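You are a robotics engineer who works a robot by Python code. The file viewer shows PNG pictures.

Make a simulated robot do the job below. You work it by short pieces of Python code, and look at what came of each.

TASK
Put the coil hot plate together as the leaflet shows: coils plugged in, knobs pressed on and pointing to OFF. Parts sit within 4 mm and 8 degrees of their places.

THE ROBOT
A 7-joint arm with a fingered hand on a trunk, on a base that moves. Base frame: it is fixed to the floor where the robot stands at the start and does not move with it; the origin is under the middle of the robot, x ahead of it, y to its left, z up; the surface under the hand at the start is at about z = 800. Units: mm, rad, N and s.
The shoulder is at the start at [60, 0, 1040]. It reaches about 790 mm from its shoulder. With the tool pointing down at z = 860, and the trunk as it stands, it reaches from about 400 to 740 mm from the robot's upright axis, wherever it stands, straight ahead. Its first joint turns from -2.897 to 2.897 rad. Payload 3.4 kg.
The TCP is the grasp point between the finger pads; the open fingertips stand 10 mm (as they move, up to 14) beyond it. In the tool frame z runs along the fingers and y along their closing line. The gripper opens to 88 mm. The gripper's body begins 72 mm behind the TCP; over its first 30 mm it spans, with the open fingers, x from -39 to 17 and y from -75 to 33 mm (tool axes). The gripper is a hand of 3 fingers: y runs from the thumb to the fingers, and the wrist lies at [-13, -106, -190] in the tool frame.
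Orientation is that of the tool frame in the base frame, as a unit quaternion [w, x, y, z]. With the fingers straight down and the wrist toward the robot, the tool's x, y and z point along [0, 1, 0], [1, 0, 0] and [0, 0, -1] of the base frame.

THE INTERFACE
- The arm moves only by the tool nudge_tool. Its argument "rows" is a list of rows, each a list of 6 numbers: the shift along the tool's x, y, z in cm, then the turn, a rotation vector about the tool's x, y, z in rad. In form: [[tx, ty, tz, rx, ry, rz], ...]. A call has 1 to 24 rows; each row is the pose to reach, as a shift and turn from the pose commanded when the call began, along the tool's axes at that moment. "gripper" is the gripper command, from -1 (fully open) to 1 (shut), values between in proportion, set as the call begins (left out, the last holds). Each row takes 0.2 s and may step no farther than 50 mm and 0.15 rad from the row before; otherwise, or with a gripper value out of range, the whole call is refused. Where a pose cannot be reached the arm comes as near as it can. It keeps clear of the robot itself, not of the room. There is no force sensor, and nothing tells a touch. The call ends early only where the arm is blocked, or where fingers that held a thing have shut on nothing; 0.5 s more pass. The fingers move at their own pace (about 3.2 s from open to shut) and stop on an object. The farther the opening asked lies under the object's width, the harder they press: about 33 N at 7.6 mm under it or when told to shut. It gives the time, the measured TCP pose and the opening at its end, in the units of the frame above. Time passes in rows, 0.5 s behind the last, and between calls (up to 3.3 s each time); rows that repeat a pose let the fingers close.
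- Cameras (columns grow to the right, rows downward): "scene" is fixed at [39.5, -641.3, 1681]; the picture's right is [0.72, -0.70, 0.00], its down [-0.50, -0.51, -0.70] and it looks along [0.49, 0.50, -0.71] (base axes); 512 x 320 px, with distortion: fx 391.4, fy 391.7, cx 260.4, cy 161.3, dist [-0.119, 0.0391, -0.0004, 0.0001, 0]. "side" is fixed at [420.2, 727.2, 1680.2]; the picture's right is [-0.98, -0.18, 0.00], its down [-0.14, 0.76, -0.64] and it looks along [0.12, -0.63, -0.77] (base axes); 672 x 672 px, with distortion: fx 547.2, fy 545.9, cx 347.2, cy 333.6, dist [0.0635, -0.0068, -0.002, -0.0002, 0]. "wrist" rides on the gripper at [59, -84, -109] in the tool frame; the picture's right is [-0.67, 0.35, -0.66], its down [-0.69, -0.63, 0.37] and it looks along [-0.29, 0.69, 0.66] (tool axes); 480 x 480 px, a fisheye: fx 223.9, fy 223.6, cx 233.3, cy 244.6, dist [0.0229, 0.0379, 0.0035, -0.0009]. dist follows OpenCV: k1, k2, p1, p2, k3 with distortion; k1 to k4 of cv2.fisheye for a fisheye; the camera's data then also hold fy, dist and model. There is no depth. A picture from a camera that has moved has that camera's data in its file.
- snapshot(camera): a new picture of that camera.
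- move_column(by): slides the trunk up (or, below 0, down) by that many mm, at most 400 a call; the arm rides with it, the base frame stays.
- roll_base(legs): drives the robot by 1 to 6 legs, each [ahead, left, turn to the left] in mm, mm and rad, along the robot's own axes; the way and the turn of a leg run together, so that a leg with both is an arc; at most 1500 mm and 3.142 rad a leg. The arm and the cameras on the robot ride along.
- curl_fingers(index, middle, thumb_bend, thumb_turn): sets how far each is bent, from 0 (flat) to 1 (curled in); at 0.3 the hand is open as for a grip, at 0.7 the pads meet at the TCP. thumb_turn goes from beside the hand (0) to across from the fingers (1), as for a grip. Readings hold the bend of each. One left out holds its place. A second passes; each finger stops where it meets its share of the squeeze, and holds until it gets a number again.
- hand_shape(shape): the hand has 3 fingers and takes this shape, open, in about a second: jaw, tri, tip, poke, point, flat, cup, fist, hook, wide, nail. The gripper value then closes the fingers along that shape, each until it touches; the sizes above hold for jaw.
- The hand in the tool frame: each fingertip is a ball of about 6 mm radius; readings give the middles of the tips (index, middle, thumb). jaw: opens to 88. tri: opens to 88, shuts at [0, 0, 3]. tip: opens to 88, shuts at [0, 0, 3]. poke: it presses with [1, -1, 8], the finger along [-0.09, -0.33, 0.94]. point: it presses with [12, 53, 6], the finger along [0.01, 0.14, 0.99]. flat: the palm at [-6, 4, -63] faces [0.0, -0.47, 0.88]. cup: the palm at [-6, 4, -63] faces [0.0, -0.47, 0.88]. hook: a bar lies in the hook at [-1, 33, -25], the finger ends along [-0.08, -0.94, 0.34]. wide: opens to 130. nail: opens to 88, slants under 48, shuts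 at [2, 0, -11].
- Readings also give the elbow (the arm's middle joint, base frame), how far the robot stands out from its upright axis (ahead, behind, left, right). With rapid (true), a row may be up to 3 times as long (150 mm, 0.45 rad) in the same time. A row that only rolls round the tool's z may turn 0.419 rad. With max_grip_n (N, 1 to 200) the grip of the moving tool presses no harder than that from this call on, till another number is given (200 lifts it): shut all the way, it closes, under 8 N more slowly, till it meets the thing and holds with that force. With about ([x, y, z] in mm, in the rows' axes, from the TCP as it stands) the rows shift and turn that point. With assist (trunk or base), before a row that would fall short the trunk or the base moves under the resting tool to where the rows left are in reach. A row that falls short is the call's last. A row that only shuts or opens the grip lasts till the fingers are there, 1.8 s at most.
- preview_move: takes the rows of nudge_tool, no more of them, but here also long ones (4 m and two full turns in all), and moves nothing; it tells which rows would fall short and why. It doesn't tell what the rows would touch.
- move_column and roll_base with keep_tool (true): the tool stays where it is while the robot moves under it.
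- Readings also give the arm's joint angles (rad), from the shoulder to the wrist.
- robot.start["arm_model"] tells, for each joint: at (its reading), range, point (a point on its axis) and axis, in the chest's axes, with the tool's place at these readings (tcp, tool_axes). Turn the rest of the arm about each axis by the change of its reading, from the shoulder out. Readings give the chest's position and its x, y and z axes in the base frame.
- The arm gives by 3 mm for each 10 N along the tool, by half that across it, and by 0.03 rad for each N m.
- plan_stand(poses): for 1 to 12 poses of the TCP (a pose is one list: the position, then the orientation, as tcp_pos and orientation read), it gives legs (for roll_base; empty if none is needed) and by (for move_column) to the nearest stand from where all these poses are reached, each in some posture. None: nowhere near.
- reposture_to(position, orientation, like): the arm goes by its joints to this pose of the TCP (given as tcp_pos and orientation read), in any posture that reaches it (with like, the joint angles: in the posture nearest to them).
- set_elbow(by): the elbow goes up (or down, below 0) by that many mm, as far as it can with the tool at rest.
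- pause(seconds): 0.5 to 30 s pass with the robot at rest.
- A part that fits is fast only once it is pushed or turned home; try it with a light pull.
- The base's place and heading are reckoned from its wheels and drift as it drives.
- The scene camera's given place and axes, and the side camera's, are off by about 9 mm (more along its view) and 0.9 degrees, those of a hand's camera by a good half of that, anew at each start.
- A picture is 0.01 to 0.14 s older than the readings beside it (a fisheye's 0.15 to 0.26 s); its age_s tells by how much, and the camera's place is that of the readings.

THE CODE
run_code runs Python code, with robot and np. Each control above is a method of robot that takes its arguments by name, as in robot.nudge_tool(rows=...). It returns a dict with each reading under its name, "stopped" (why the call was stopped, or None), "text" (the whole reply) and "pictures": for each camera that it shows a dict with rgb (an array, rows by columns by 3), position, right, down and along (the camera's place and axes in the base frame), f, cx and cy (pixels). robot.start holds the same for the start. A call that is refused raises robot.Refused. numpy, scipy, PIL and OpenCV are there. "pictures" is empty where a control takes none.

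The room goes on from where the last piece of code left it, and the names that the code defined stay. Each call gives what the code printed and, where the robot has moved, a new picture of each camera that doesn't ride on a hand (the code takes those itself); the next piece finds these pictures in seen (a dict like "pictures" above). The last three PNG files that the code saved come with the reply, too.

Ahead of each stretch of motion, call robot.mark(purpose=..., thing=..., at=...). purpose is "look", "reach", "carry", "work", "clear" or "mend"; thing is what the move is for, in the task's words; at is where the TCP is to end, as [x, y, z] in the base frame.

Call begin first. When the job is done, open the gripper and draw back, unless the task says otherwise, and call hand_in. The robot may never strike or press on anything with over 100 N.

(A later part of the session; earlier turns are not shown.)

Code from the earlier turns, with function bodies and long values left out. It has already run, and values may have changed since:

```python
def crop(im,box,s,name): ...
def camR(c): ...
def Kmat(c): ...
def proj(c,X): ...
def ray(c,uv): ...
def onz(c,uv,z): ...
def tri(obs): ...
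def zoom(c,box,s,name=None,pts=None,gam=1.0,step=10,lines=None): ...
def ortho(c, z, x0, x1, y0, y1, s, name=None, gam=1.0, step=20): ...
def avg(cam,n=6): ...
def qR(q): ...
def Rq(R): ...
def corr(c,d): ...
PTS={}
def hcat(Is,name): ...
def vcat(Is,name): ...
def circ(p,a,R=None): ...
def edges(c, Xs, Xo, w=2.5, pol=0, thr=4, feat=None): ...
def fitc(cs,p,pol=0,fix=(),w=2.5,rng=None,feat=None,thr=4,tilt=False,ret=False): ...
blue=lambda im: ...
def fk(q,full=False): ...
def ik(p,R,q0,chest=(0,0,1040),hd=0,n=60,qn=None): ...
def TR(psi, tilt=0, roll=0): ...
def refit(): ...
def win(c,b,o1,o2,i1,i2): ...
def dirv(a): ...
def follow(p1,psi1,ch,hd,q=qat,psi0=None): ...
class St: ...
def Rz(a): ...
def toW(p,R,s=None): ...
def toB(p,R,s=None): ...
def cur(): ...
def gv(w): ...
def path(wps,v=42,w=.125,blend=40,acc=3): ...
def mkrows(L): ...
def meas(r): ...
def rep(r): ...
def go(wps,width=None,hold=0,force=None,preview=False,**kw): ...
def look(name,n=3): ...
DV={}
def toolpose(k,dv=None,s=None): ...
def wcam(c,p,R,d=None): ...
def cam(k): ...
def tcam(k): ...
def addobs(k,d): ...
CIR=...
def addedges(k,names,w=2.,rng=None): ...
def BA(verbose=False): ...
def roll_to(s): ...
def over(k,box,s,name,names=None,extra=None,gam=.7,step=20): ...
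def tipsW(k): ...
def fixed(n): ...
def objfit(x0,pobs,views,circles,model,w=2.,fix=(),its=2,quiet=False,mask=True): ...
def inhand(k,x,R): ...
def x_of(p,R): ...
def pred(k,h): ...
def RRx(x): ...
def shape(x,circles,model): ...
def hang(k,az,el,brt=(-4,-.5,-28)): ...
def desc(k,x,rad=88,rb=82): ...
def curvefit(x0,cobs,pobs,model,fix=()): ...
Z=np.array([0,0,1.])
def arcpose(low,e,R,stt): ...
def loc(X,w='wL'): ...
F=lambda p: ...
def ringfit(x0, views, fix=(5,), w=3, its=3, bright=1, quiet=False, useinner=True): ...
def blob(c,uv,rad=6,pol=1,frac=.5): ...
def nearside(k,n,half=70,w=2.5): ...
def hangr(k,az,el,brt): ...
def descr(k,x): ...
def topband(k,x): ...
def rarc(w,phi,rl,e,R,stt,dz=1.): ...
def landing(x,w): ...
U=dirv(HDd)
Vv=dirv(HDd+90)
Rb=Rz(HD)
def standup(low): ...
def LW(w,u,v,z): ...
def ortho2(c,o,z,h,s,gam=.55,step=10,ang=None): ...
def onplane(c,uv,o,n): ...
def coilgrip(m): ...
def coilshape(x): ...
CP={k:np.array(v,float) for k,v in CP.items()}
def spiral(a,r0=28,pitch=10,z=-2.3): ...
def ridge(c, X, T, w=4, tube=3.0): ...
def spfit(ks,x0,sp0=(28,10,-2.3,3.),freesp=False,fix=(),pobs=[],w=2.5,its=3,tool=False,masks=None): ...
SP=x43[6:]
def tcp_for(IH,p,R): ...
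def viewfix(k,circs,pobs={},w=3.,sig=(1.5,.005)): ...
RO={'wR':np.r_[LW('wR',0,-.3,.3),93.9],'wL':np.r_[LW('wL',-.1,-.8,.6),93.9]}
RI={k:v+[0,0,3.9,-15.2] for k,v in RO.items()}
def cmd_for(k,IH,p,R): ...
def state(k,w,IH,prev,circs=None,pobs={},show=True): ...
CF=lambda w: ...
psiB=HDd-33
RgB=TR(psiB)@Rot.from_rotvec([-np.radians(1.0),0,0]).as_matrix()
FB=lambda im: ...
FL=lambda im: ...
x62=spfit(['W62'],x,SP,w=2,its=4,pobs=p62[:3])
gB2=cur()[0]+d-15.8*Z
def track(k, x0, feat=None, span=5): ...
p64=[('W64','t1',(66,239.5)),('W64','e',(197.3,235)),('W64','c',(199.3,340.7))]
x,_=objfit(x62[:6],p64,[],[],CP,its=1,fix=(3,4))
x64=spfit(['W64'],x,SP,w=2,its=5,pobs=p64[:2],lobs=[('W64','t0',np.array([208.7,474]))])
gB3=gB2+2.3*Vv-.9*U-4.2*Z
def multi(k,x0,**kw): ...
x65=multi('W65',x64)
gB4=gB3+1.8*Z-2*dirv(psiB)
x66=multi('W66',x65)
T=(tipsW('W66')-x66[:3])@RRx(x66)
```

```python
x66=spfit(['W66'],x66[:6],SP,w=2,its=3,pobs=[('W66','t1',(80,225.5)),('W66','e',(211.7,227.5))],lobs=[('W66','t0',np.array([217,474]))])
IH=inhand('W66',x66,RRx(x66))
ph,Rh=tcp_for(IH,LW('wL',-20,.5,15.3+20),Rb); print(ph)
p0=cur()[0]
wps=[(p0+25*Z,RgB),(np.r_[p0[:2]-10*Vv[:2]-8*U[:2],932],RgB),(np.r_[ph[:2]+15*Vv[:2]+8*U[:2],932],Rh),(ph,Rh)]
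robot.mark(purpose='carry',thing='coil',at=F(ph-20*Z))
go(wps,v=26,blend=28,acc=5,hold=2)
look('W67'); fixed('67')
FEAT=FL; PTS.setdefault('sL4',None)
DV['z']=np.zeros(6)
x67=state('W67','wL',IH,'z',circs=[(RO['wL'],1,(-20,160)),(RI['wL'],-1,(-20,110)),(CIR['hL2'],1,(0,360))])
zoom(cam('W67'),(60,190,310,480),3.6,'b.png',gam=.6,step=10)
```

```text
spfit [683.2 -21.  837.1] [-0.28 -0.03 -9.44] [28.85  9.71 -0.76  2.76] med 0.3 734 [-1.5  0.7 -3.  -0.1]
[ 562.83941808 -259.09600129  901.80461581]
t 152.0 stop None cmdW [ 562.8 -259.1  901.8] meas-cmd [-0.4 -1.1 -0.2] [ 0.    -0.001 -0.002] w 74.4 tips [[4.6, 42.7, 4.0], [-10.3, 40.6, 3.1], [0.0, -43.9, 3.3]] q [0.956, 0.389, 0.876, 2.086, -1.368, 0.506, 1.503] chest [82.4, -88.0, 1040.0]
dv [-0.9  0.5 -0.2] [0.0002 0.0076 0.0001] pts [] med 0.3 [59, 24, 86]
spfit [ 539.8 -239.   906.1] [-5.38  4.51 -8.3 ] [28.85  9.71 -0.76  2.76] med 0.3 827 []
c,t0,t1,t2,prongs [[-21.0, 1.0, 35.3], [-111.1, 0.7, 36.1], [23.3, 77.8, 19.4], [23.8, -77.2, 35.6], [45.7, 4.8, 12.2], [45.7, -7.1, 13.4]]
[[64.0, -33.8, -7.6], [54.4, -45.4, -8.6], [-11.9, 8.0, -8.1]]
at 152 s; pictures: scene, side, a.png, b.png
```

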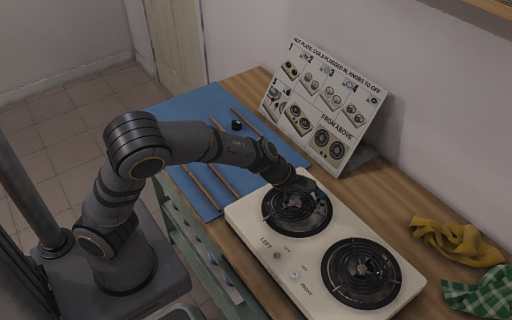

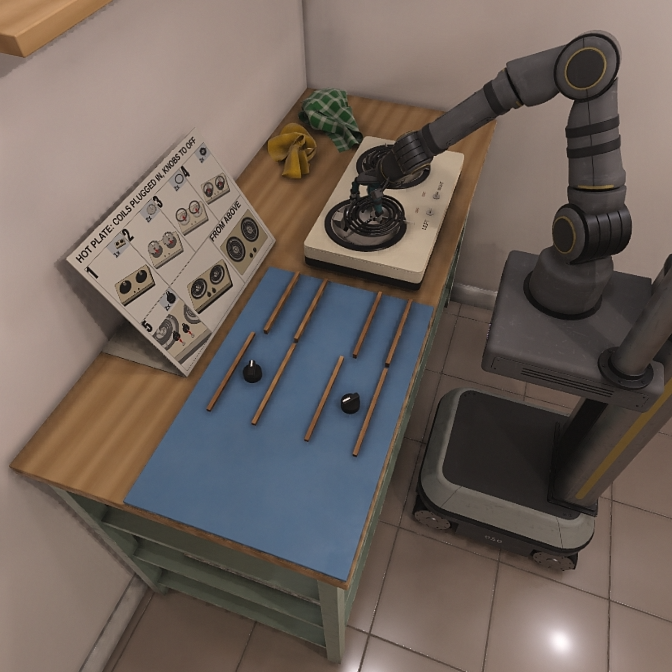

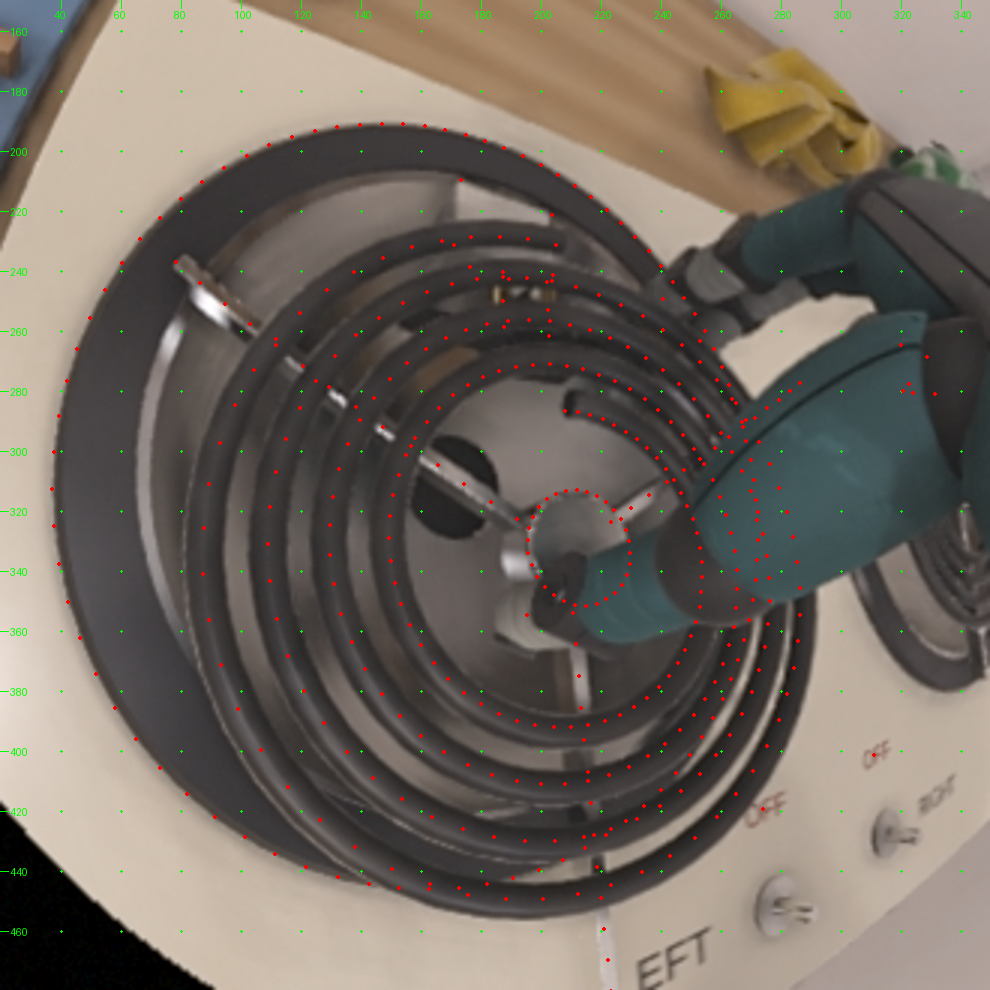

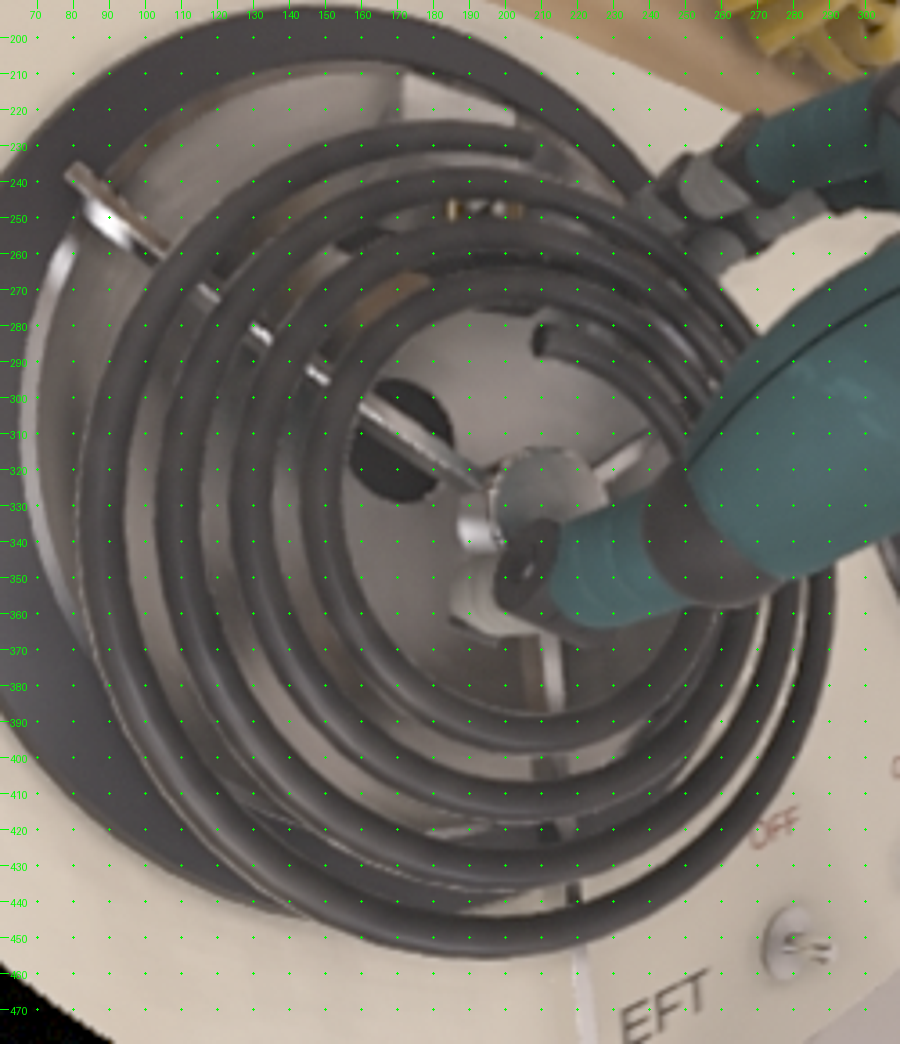

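```python
look('W68'); DV['W68']=DV['W67'].copy()
viewfix('W68',[(RO['wL'],1,(-25,165)),(RI['wL'],-1,(-20,110)),(CIR['hL2'],1,(0,360))],{'sL4':(171.5,210),'sL3':(203,221),'offL':(274.3,419.5),'offR':(311.3,400.7)},sig=(1.5,.003))
x68=spfit(['W68'],x67[:6],SP,w=2,its=4,pobs=[('W68','t1',(79.3,235.7)),('W68','e',(206.5,231))],lobs=[('W68','t0',np.array([222.3,474]))]); print(loc(x68[:3],'wL'))
print(loc([PTS['hL1'],PTS['hL2']],'wL'),loc([PTS['hR1'],PTS['hR2']],'wR'))
IH=inhand('W68',x68,RRx(x68))
w1=cmd_for('W68',IH,LW('wL',-18.5,.3,24),Rb); w2=cmd_for('W68',IH,LW('wL',-18,.3,14.8),Rb)
robot.mark(purpose='carry',thing='coil',at=F(w2[0]))
go([w1,w2],v=6,w=.05,blend=4,acc=2,hold=2)
look('W69'); fixed('69')
CL=[(RO['wL'],1,(-20,165)),(RI['wL'],-1,(-10,110)),(CIR['hL2'],1,(0,360))]
x69=state('W69','wL',IH,'W68',circs=CL)
zoom(cam('W69'),(150,195,260,305),9,'b.png',gam=.6,step=10,pts=proj(cam('W69'),[PTS[n] for n in ('hL1','hL2','sL1','sL2','sL3','sL4')]+list(coilshape(x69)[-6:])))
```

```text
dv [-1.   0.5 -0.3] [ 0.0011  0.0049 -0.0021] pts [ 1.2 -0.4  0.2  0.  -0.1 -0.5 -0.1  0.2] med 0.3 [60, 25, 86]
spfit [ 539.7 -239.   906. ] [-5.3   4.4  -8.59] [28.85  9.71 -0.76  2.76] med 0.3 837 [-0.9  0.8 -0.3 -0.6]
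[-21.1   1.   35.3]
[[53.6  6.2 -3.3]
 [53.4 -5.8 -3.2]] [[54.3  6.5 -3.8]
 [54.4 -5.4 -3.7]]
t 153.4 stop None cmdW [ 566.3 -259.7  881.3] meas-cmd [ 0.2 -2.2  0.5] [ 0.003 -0.002 -0.001] w 74.1 tips [[5.2, 42.3, 4.7], [-9.0, 38.9, 3.6], [0.3, -44.9, 2.9]] q [0.984, 0.443, 0.831, 2.107, -1.527, 0.365, 1.665] chest [82.1, -87.8, 1039.8]
dv [ 0.  -0.1 -0.3] [-0.0006  0.0107  0.0001] pts [] med 0.29 [62, 22, 61]
spfit [ 543.  -240.6  886. ] [ 0.3   0.63 -8.17] [28.85  9.71 -0.76  2.76] med 0.3 819 []
c,t0,t1,t2,prongs [[-17.6, -0.1, 15.3], [-107.7, -0.3, 11.3], [27.2, 78.0, 10.1], [27.5, -77.9, 9.5], [50.2, 6.1, -3.8], [50.2, -5.9, -3.8]]
[[64.8, -33.2, -8.0], [54.5, -43.5, -8.7], [-12.0, 8.4, -8.2]]
at 153 s; pictures: scene, side, a.png, b.png
```

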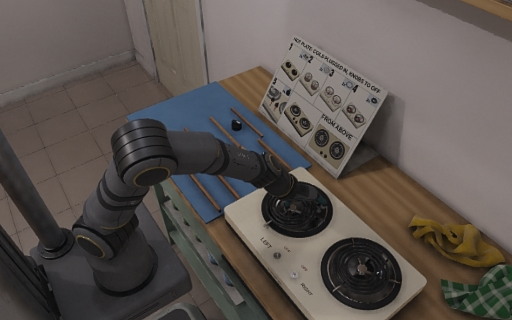

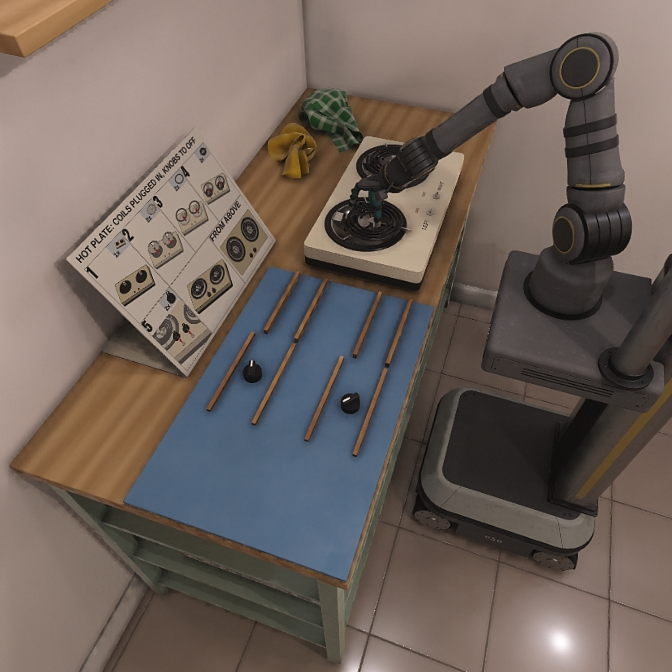

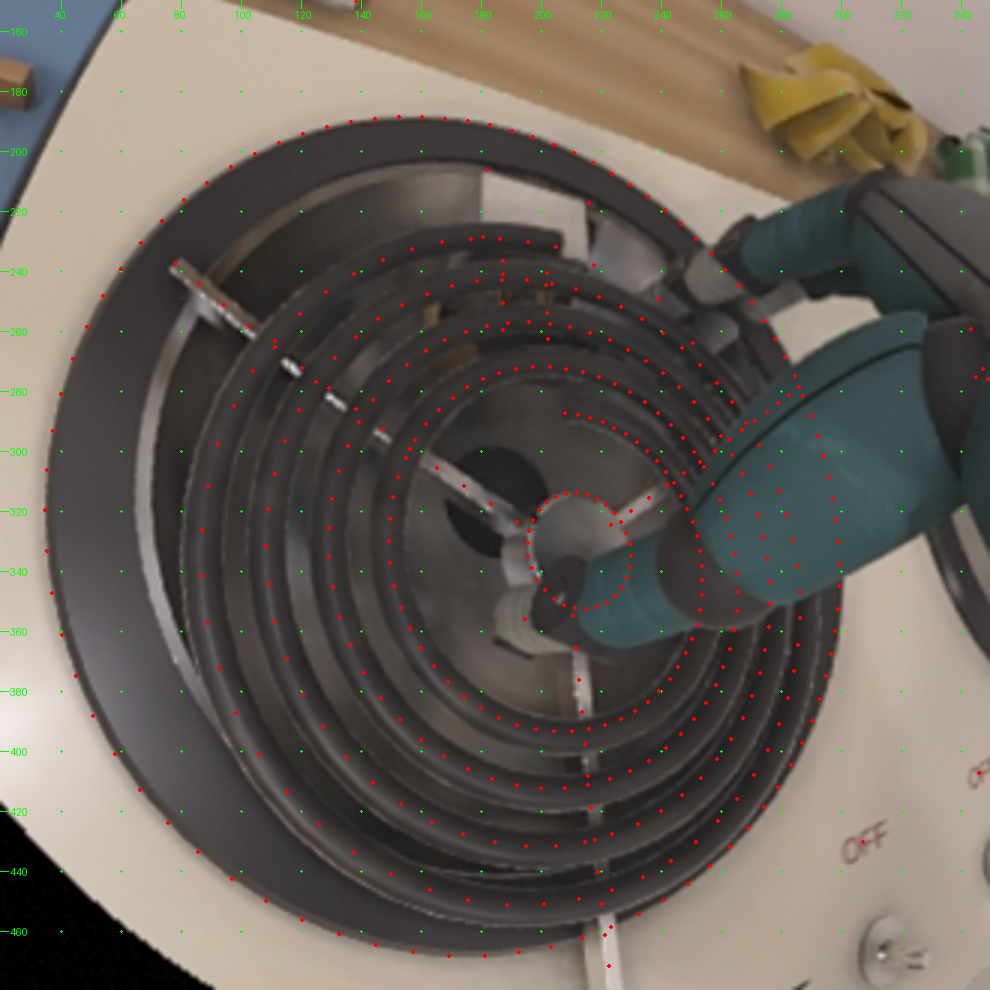

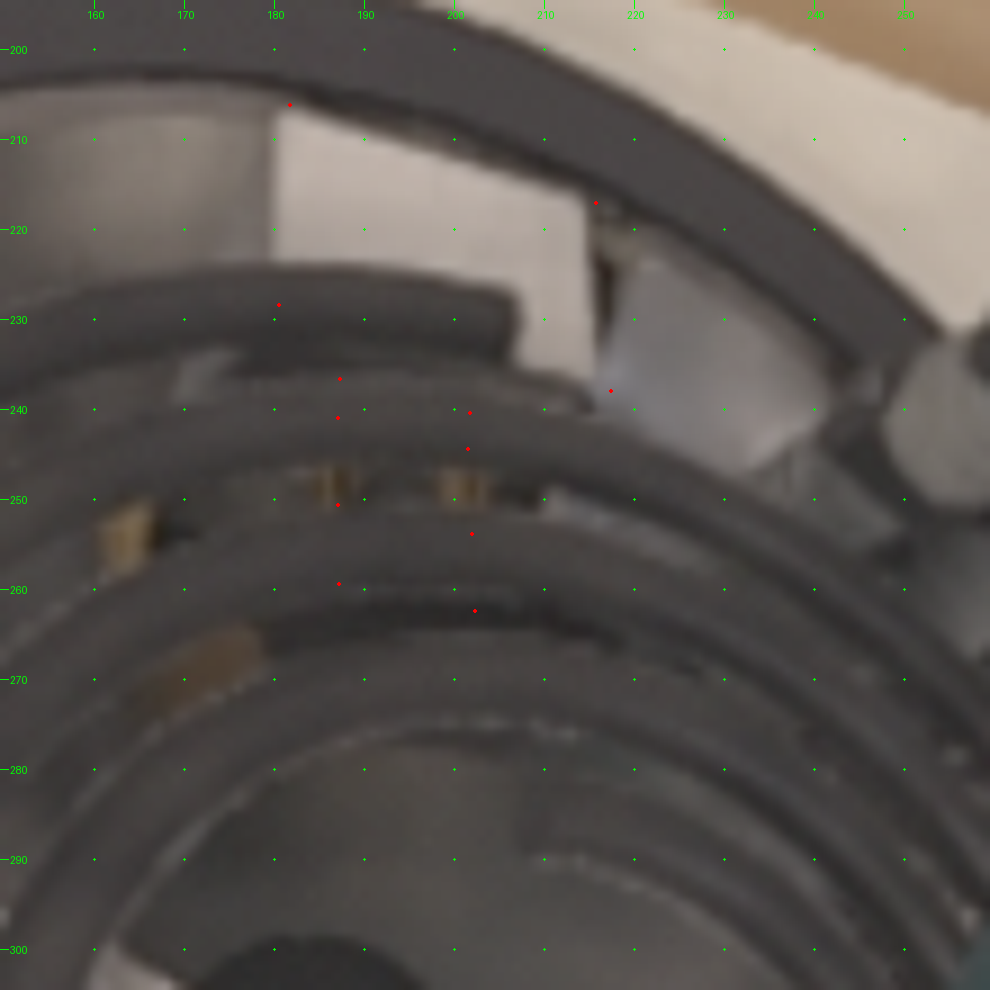

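```python
IH=inhand('W69',x69,RRx(x69))
p,R=cur(); pIn=p+.4*Vv
robot.mark(purpose='work',thing='coil',at=F(pIn+22*U))
go([(pIn+9*U,R)],v=3.5,acc=1,hold=1)
look('W70')
x70=state('W70','wL',IH,'W69',circs=CF('wL'))
if loc(x70[:3],'wL')[0]>-11.3:
    IH=inhand('W70',x70,RRx(x70))
    go([(pIn+22.3*U,R)],v=3.5,acc=1,hold=2)
    look('W71'); fixed('71'); DV['z']=DV['W70']+[-3,.4,0,0,0,0]
    x71=state('W71','wL',IH,'z',circs=CF('wL'))
    for w in RO: print(fitc([cam('S71')],RO[w],1,fix=(2,3))[:2]-RO[w][:2],fitc([cam('C71')],RO[w],1,fix=(2,3))[:2]-RO[w][:2])
```

```text
t 154.6 stop None cmdW [ 575.2 -260.6  881.3] meas-cmd [ 1.  -1.4 -1.1] [ 0.003 -0.002 -0.001] w 73.7 tips [[3.9, 40.6, 3.8], [-9.0, 38.9, 3.6], [0.3, -44.9, 2.9]] q [0.965, 0.475, 0.829, 2.07, -1.513, 0.387, 1.641] chest [81.7, -88.7, 1039.5]
dv [-2.3 -0.4 -1.5] [0.0036 0.0046 0.0001] pts [] med 0.18 [82, 30]
spfit [ 548.8 -241.5  885. ] [ 0.49  0.22 -8.18] [28.85  9.71 -0.76  2.76] med 0.3 796 []
c,t0,t1,t2,prongs [[-11.7, -0.2, 14.3], [-101.8, -0.4, 9.7], [33.1, 77.9, 9.7], [33.4, -78.0, 8.4], [56.1, 6.1, -4.3], [56.2, -5.9, -4.4]]
[[63.4, -33.3, -7.7], [55.2, -43.3, -9.0], [-11.2, 8.6, -8.5]]
at 155 s; pictures: scene, side, a.png
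```

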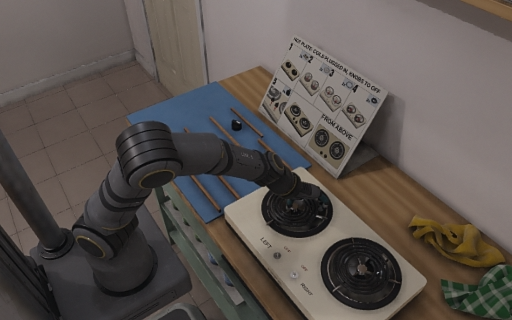

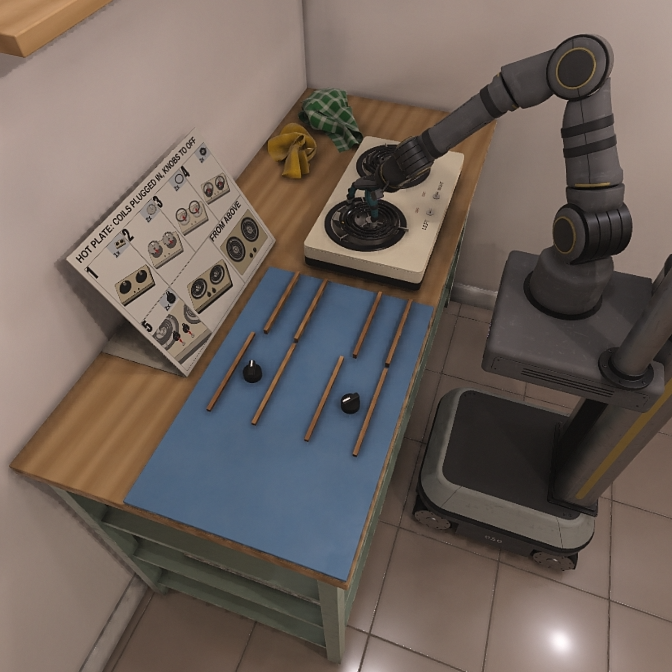

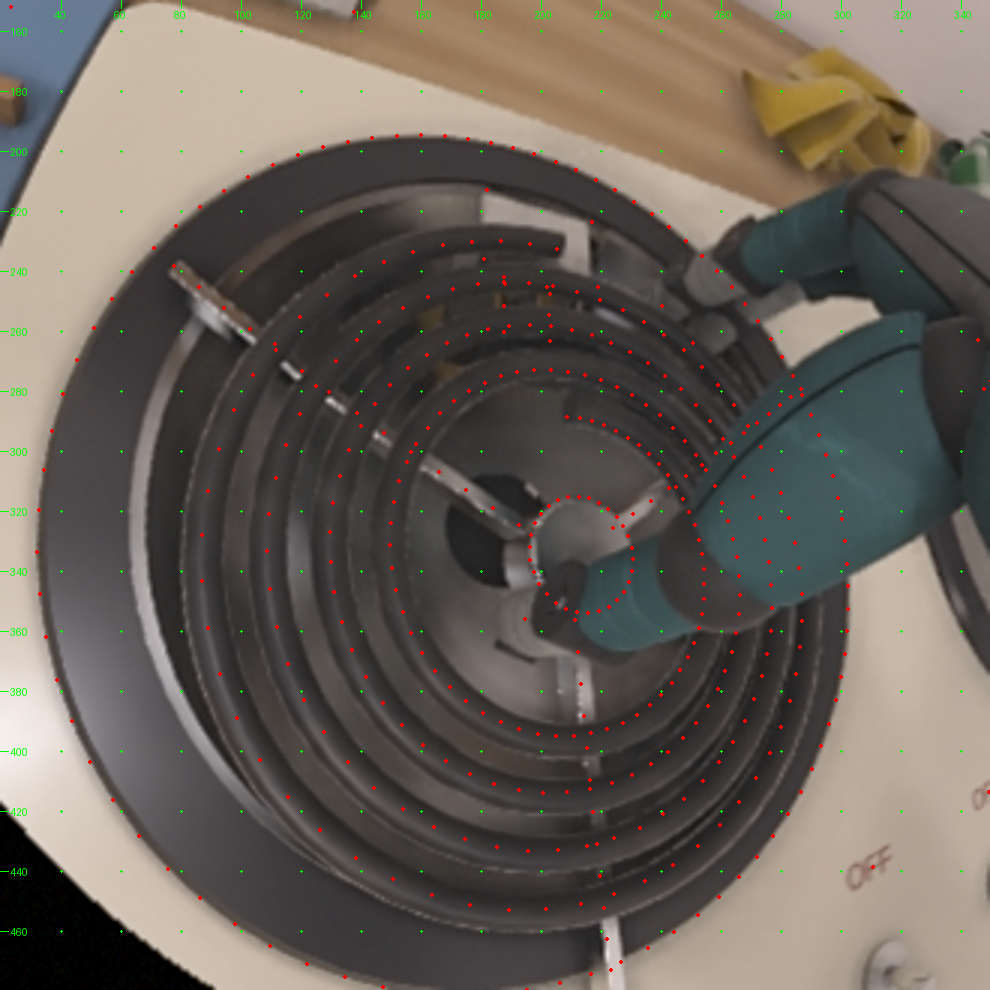

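```python
look('W71'); fixed('71')
x71=state('W71','wL',IH,'W70',circs=CF('wL'))
for w in RO: print(fitc([cam('S71')],RO[w],1,fix=(2,3))[:2]-RO[w][:2],fitc([cam('C71')],RO[w],1,fix=(2,3))[:2]-RO[w][:2])
zoom(cam('W71'),(150,195,260,305),9,'b.png',gam=.6,step=10,pts=proj(cam('W71'),[PTS[n] for n in ('hL1','hL2','sL1','sL2','sL3','sL4')]+list(coilshape(x71)[-6:])))
```

```text
dv [-2.3 -0.4 -1.5] [0.0036 0.0045 0.0001] pts [] med 0.13 [82, 30]
spfit [ 548.8 -241.5  885.1] [ 0.5   0.2  -8.18] [28.85  9.71 -0.76  2.76] med 0.3 797 []
c,t0,t1,t2,prongs [[-11.7, -0.2, 14.3], [-101.8, -0.4, 9.7], [33.1, 77.9, 9.7], [33.4, -78.0, 8.5], [56.2, 6.1, -4.3], [56.2, -5.9, -4.4]]
[[63.4, -33.3, -7.7], [55.2, -43.3, -9.1], [-11.2, 8.6, -8.5]]
[ 527.72 -475.76  871.03   93.9 ] med 0.29 [90]
[ 528.13 -474.69  871.03   93.9 ] med 0.1 [120]
[ 1.02990516 -1.09122671] [ 1.44329526 -0.02273039]
[ 560.46 -244.43  871.34   93.9 ] med 0.1 [111]
[ 560.76 -243.65  871.34   93.9 ] med 0.1 [101]
[ 0.18790603 -0.64226572] [0.48773347 0.13487533]
at 155 s; pictures: a.png, b.png
```

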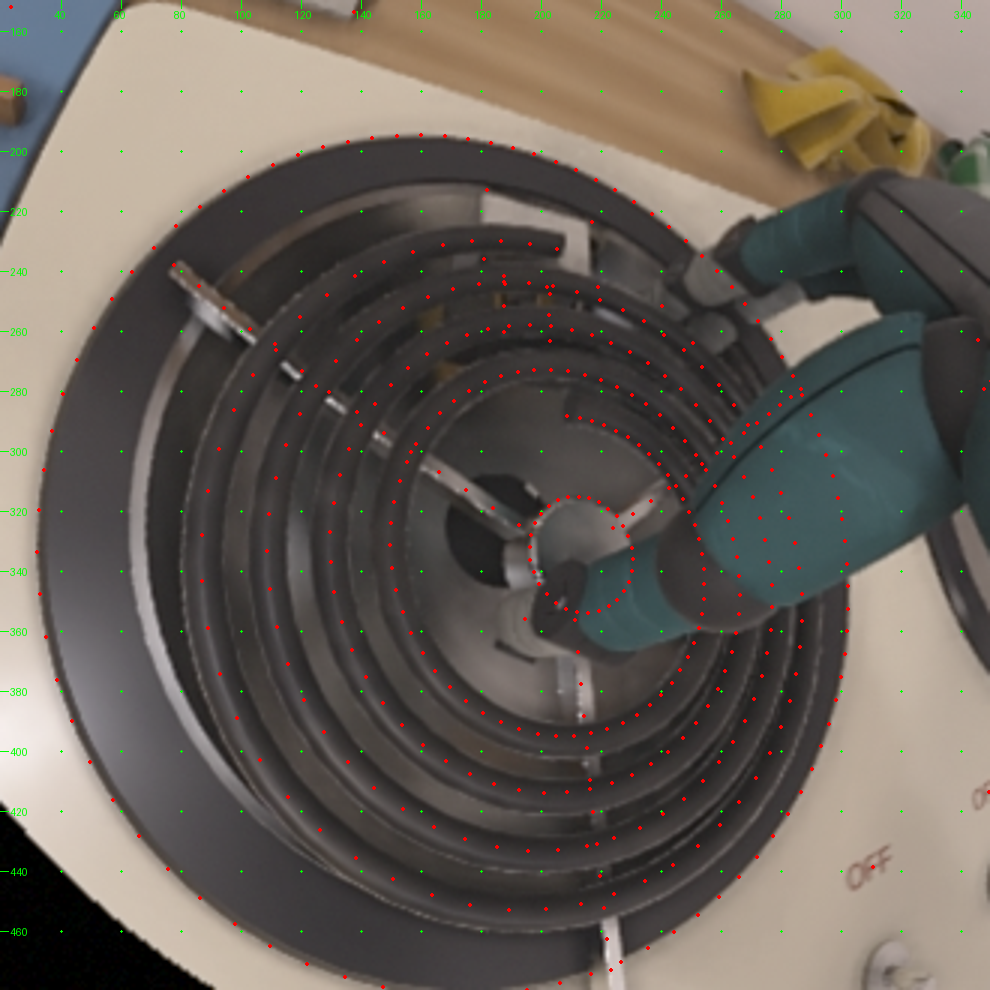

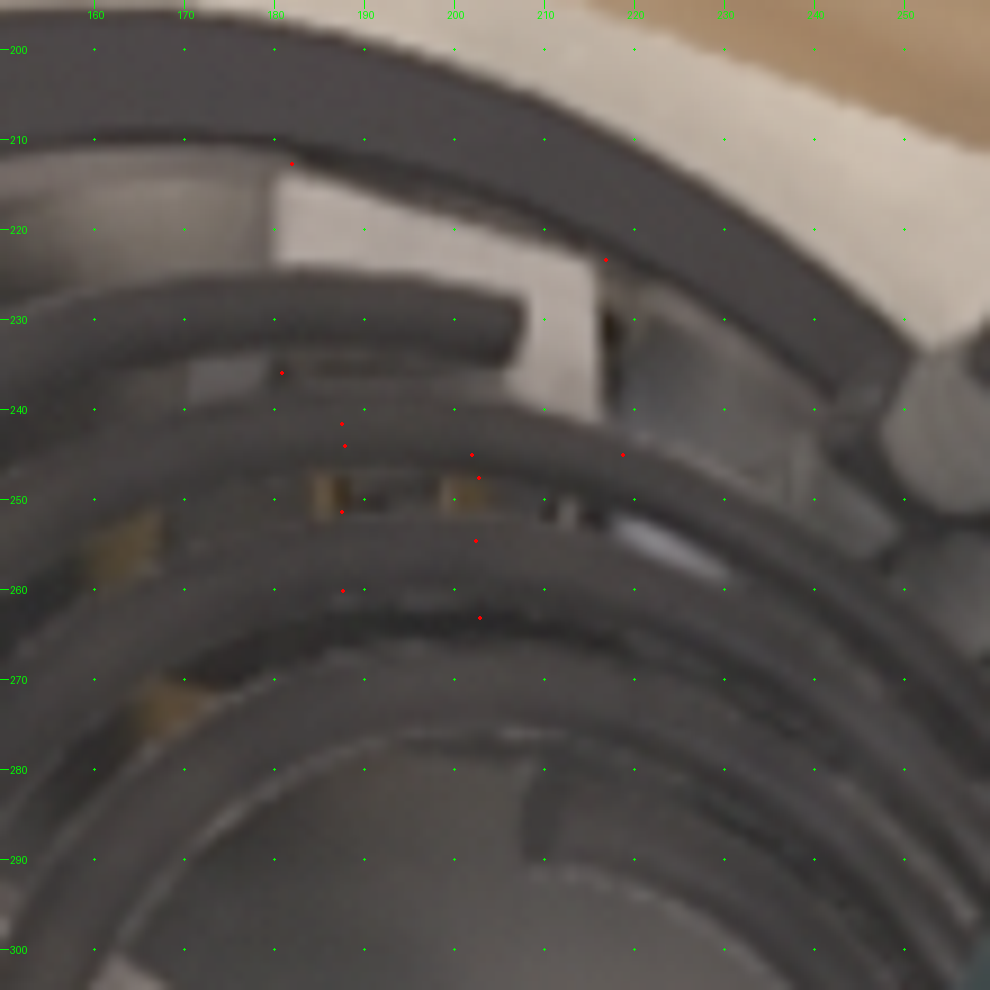

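```python
IH=inhand('W71',x71,RRx(x71))
pIn=pIn+.4*Z
go([(pIn+14*U,R)],v=3.5,acc=1,hold=1)
look('W72')
x72=state('W72','wL',IH,'W71',circs=CF('wL'))
if loc(x72[:3],'wL')[0]>-8.3:
    IH=inhand('W72',x72,RRx(x72))
    go([(pIn+23.5*U,R)],v=3.5,acc=1,hold=2)
    look('W73'); fixed('73'); DV['z']=DV['W72']+[-1,.2,0,0,0,0]
    x73=state('W73','wL',IH,'z',circs=CF('wL'))
    for w in RO: print(fitc([cam('S73')],RO[w],1,fix=(2,3))[:2]-RO[w][:2],fitc([cam('C73')],RO[w],1,fix=(2,3))[:2]-RO[w][:2])
```

```text
t 155.4 stop None cmdW [ 580.2 -261.3  881.7] meas-cmd [ 1.4 -1.1  0. ] [ 0.004 -0.001 -0.001] w 73.7 tips [[4.1, 41.0, 3.6], [-9.0, 38.9, 3.6], [0.3, -44.9, 2.9]] q [0.956, 0.49, 0.827, 2.047, -1.501, 0.398, 1.621] chest [82.0, -88.8, 1039.5]
dv [-3.8 -0.3 -1.6] [0.0021 0.0018 0.0001] pts [] med 0.17 [78, 30]
spfit [ 552.5 -241.8  885. ] [ 0.32  0.05 -8.18] [28.85  9.71 -0.76  2.76] med 0.3 808 []
c,t0,t1,t2,prongs [[-8.1, 0.0, 14.3], [-98.1, -0.2, 9.5], [36.7, 78.1, 9.6], [37.1, -77.8, 8.8], [59.8, 6.3, -4.1], [59.9, -5.7, -4.1]]
[[63.6, -33.4, -7.3], [55.0, -43.4, -8.9], [-11.4, 8.5, -8.3]]
t 156.6 stop None cmdW [ 589.6 -262.7  881.7] meas-cmd [-1.1 -2.7  0.9] [ 0.001 -0.003 -0.003] w 73.9 tips [[3.9, 40.6, 4.9], [-9.3, 37.5, 4.1], [-0.7, -46.9, 1.3]] q [0.935, 0.517, 0.822, 2.014, -1.494, 0.415, 1.609] chest [81.7, -87.3, 1038.4]
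dv [-4.7 -0.1 -1.3] [ 0.0009 -0.0006  0.0001] pts [] med 0.19 [71, 31]
spfit [ 559.8 -242.3  885.2] [ 0.21  0.   -8.18] [28.85  9.71 -0.76  2.76] med 0.3 816 []
c,t0,t1,t2,prongs [[-0.8, 0.6, 14.5], [-90.8, 0.4, 9.5], [44.0, 78.6, 9.7], [44.3, -77.3, 9.2], [67.2, 6.8, -3.8], [67.2, -5.2, -3.9]]
[[64.7, -33.6, -8.5], [55.1, -43.2, -9.4], [-12.4, 8.3, -6.8]]
[ 527.75 -475.52  871.03   93.9 ] med 0.22 [99]
[ 528.14 -474.66  871.03   93.9 ] med 0.1 [120]
[ 1.06794796 -0.85682589] [1.45073549 0.00257417]
[ 561.14 -244.75  871.34   93.9 ] med 0.1 [115]
[ 561.24 -243.92  871.34   93.9 ] med 0.1 [84]
[ 0.86799605 -0.95728939] [ 0.96378473 -0.12825866]
at 157 s; pictures: scene, side, a.png
```

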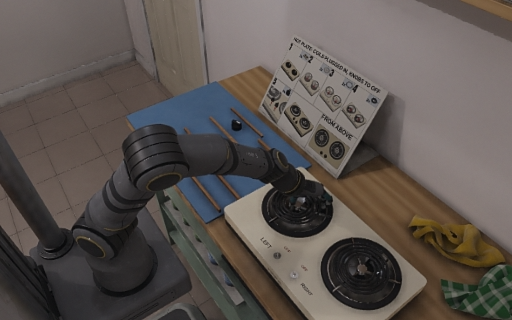

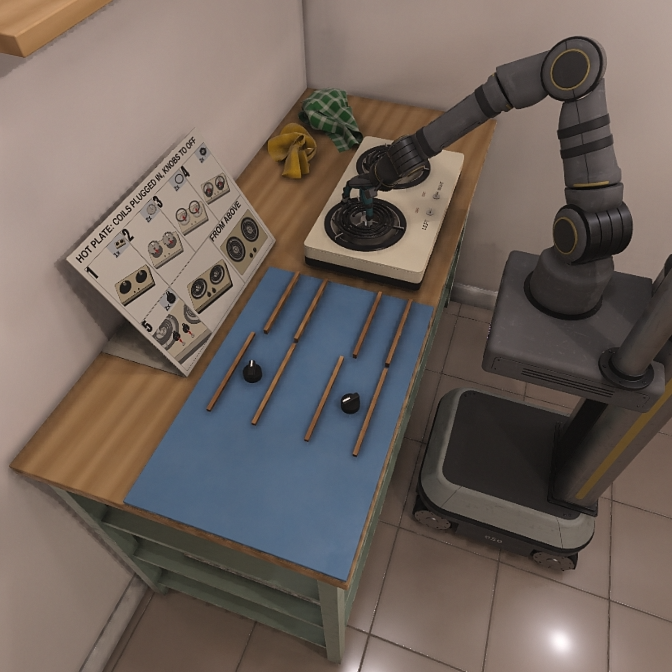

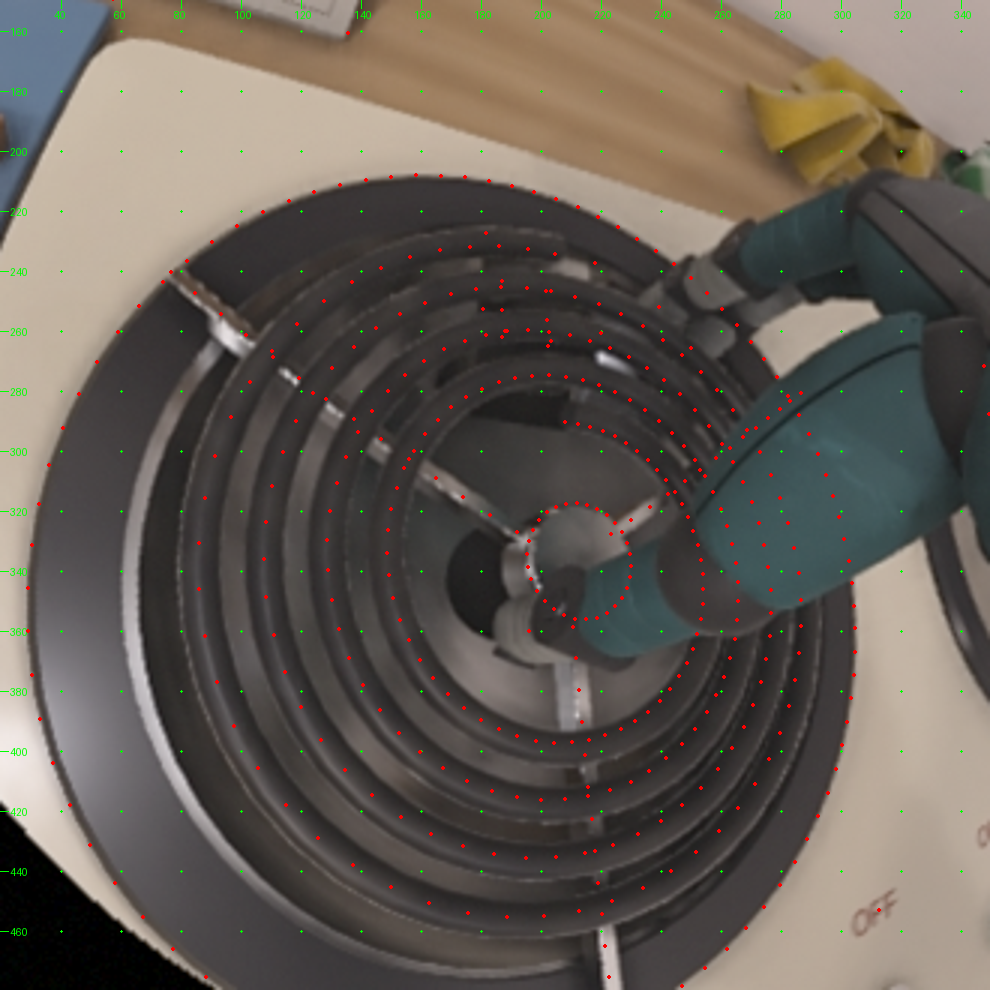

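```python
robot.mark(purpose='work',thing='coil',at=F(pIn+13*U))
go([(pIn+13*U,R)],v=4,acc=1,hold=2)
look('W74'); fixed('74'); DV['z']=DV['W73']+[6,-.8,0,0,0,0]
x74=state('W74','wL',inhand('W69',x69,RRx(x69)),'z',circs=CF('wL'))
for w in RO: print(fitc([cam('S74')],RO[w],1,fix=(2,3))[:2]-RO[w][:2],fitc([cam('C74')],RO[w],1,fix=(2,3))[:2]-RO[w][:2])
```

```text
t 158.1 stop None cmdW [ 579.2 -261.2  881.7] meas-cmd [ 1.   0.4 -1. ] [-0.    -0.008 -0.001] w 75.6 tips [[4.7, 43.4, 4.4], [-9.0, 37.6, 3.7], [1.1, -45.7, 2.3]] q [0.946, 0.482, 0.815, 2.054, -1.524, 0.389, 1.655] chest [82.8, -89.8, 1040.7]
dv [-0.4  0.  -1.2] [ 0.0024 -0.0009  0.    ] pts [] med 0.2 [76, 33]
spfit [ 555.7 -241.4  885. ] [ 0.47  0.14 -8.18] [28.85  9.71 -0.76  2.76] med 0.3 826 []
c,t0,t1,t2,prongs [[-4.9, 0.9, 14.2], [-94.9, 0.8, 9.6], [39.9, 79.0, 9.7], [40.2, -76.9, 8.5], [63.0, 7.2, -4.3], [63.0, -4.8, -4.3]]
[[65.3, -34.7, -7.3], [53.2, -43.3, -8.3], [-12.5, 8.9, -7.3]]
[ 527.86 -474.97  871.03   93.9 ] med 0.17 [92]
[ 528.14 -474.66  871.03   93.9 ] med 0.1 [120]
[ 1.1715727 -0.302248 ] [1.45527256 0.00324823]
[ 560.84 -244.72  871.34   93.9 ] med 0.15 [114]
[ 561.15 -243.82  871.34   93.9 ] med 0.1 [93]
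[ 0.56418821 -0.92803807] [ 0.87873138 -0.03632927]
at 158 s; pictures: scene, side, a.png
```

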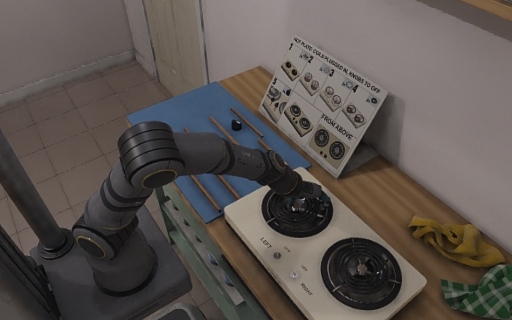

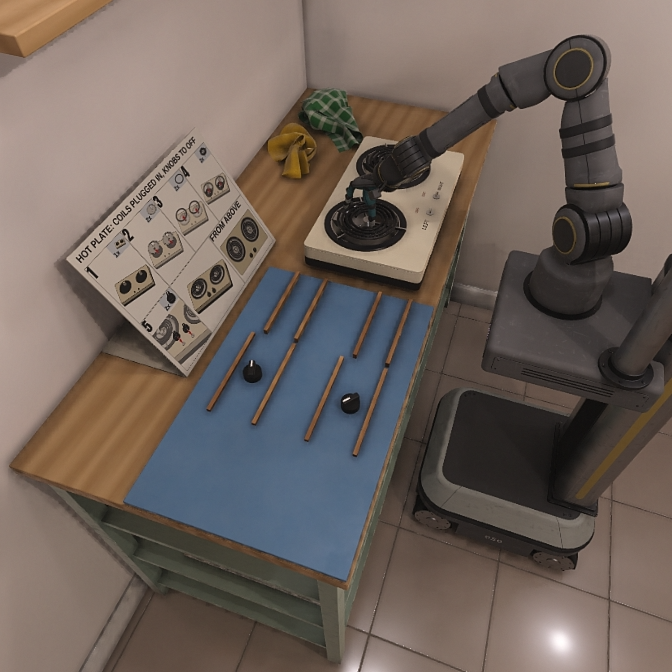

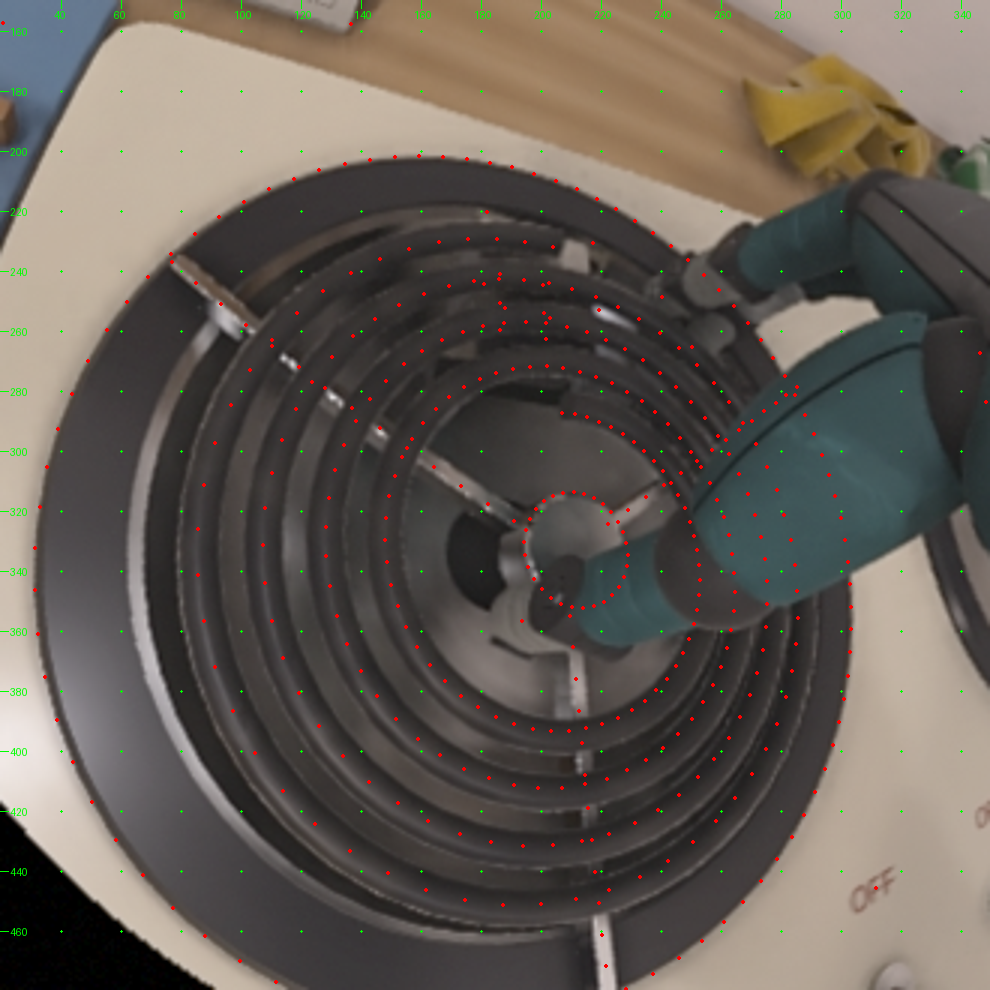

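```python
IH=inhand('W74',x74,RRx(x74))
robot.mark(purpose='mend',thing='coil',at=F(pIn+1*U))
go([(pIn+1*U,R)],v=5,acc=1,hold=1,force=28)
look('W75')
x75=state('W75','wL',IH,'W74',circs=CF('wL'))
zoom(cam('W75'),(150,195,260,305),9,'b.png',gam=.6,step=10,pts=proj(cam('W75'),[PTS[n] for n in ('hL1','hL2','sL1','sL2','sL3','sL4')]+list(coilshape(x75)[-6:])))
```

```text
t 159.2 stop None cmdW [ 567.3 -259.4  881.7] meas-cmd [ 0.2  0.8 -0.3] [ 0.001 -0.01  -0.003] w 75.7 tips [[5.8, 41.8, 4.2], [-9.0, 37.6, 3.7], [0.1, -47.2, 1.5]] q [0.963, 0.435, 0.813, 2.108, -1.55, 0.358, 1.698] chest [82.9, -89.6, 1040.7]
dv [ 3.1 -0.2 -0.6] [ 0.0037 -0.0014 -0.0001] pts [] med 0.19 [89, 26]
spfit [ 546.1 -240.1  883.5] [-0.37 -0.43 -8.19] [28.85  9.71 -0.76  2.76] med 0.41 665 []
c,t0,t1,t2,prongs [[-14.7, 0.8, 12.8], [-104.6, 0.6, 7.1], [30.2, 78.8, 7.8], [30.5, -77.1, 8.6], [53.5, 6.8, -5.0], [53.5, -5.2, -4.9]]
[[65.7, -32.9, -6.1], [54.4, -43.2, -7.5], [-13.1, 8.8, -4.4]]
at 159 s; pictures: scene, side, a.png, b.png
```

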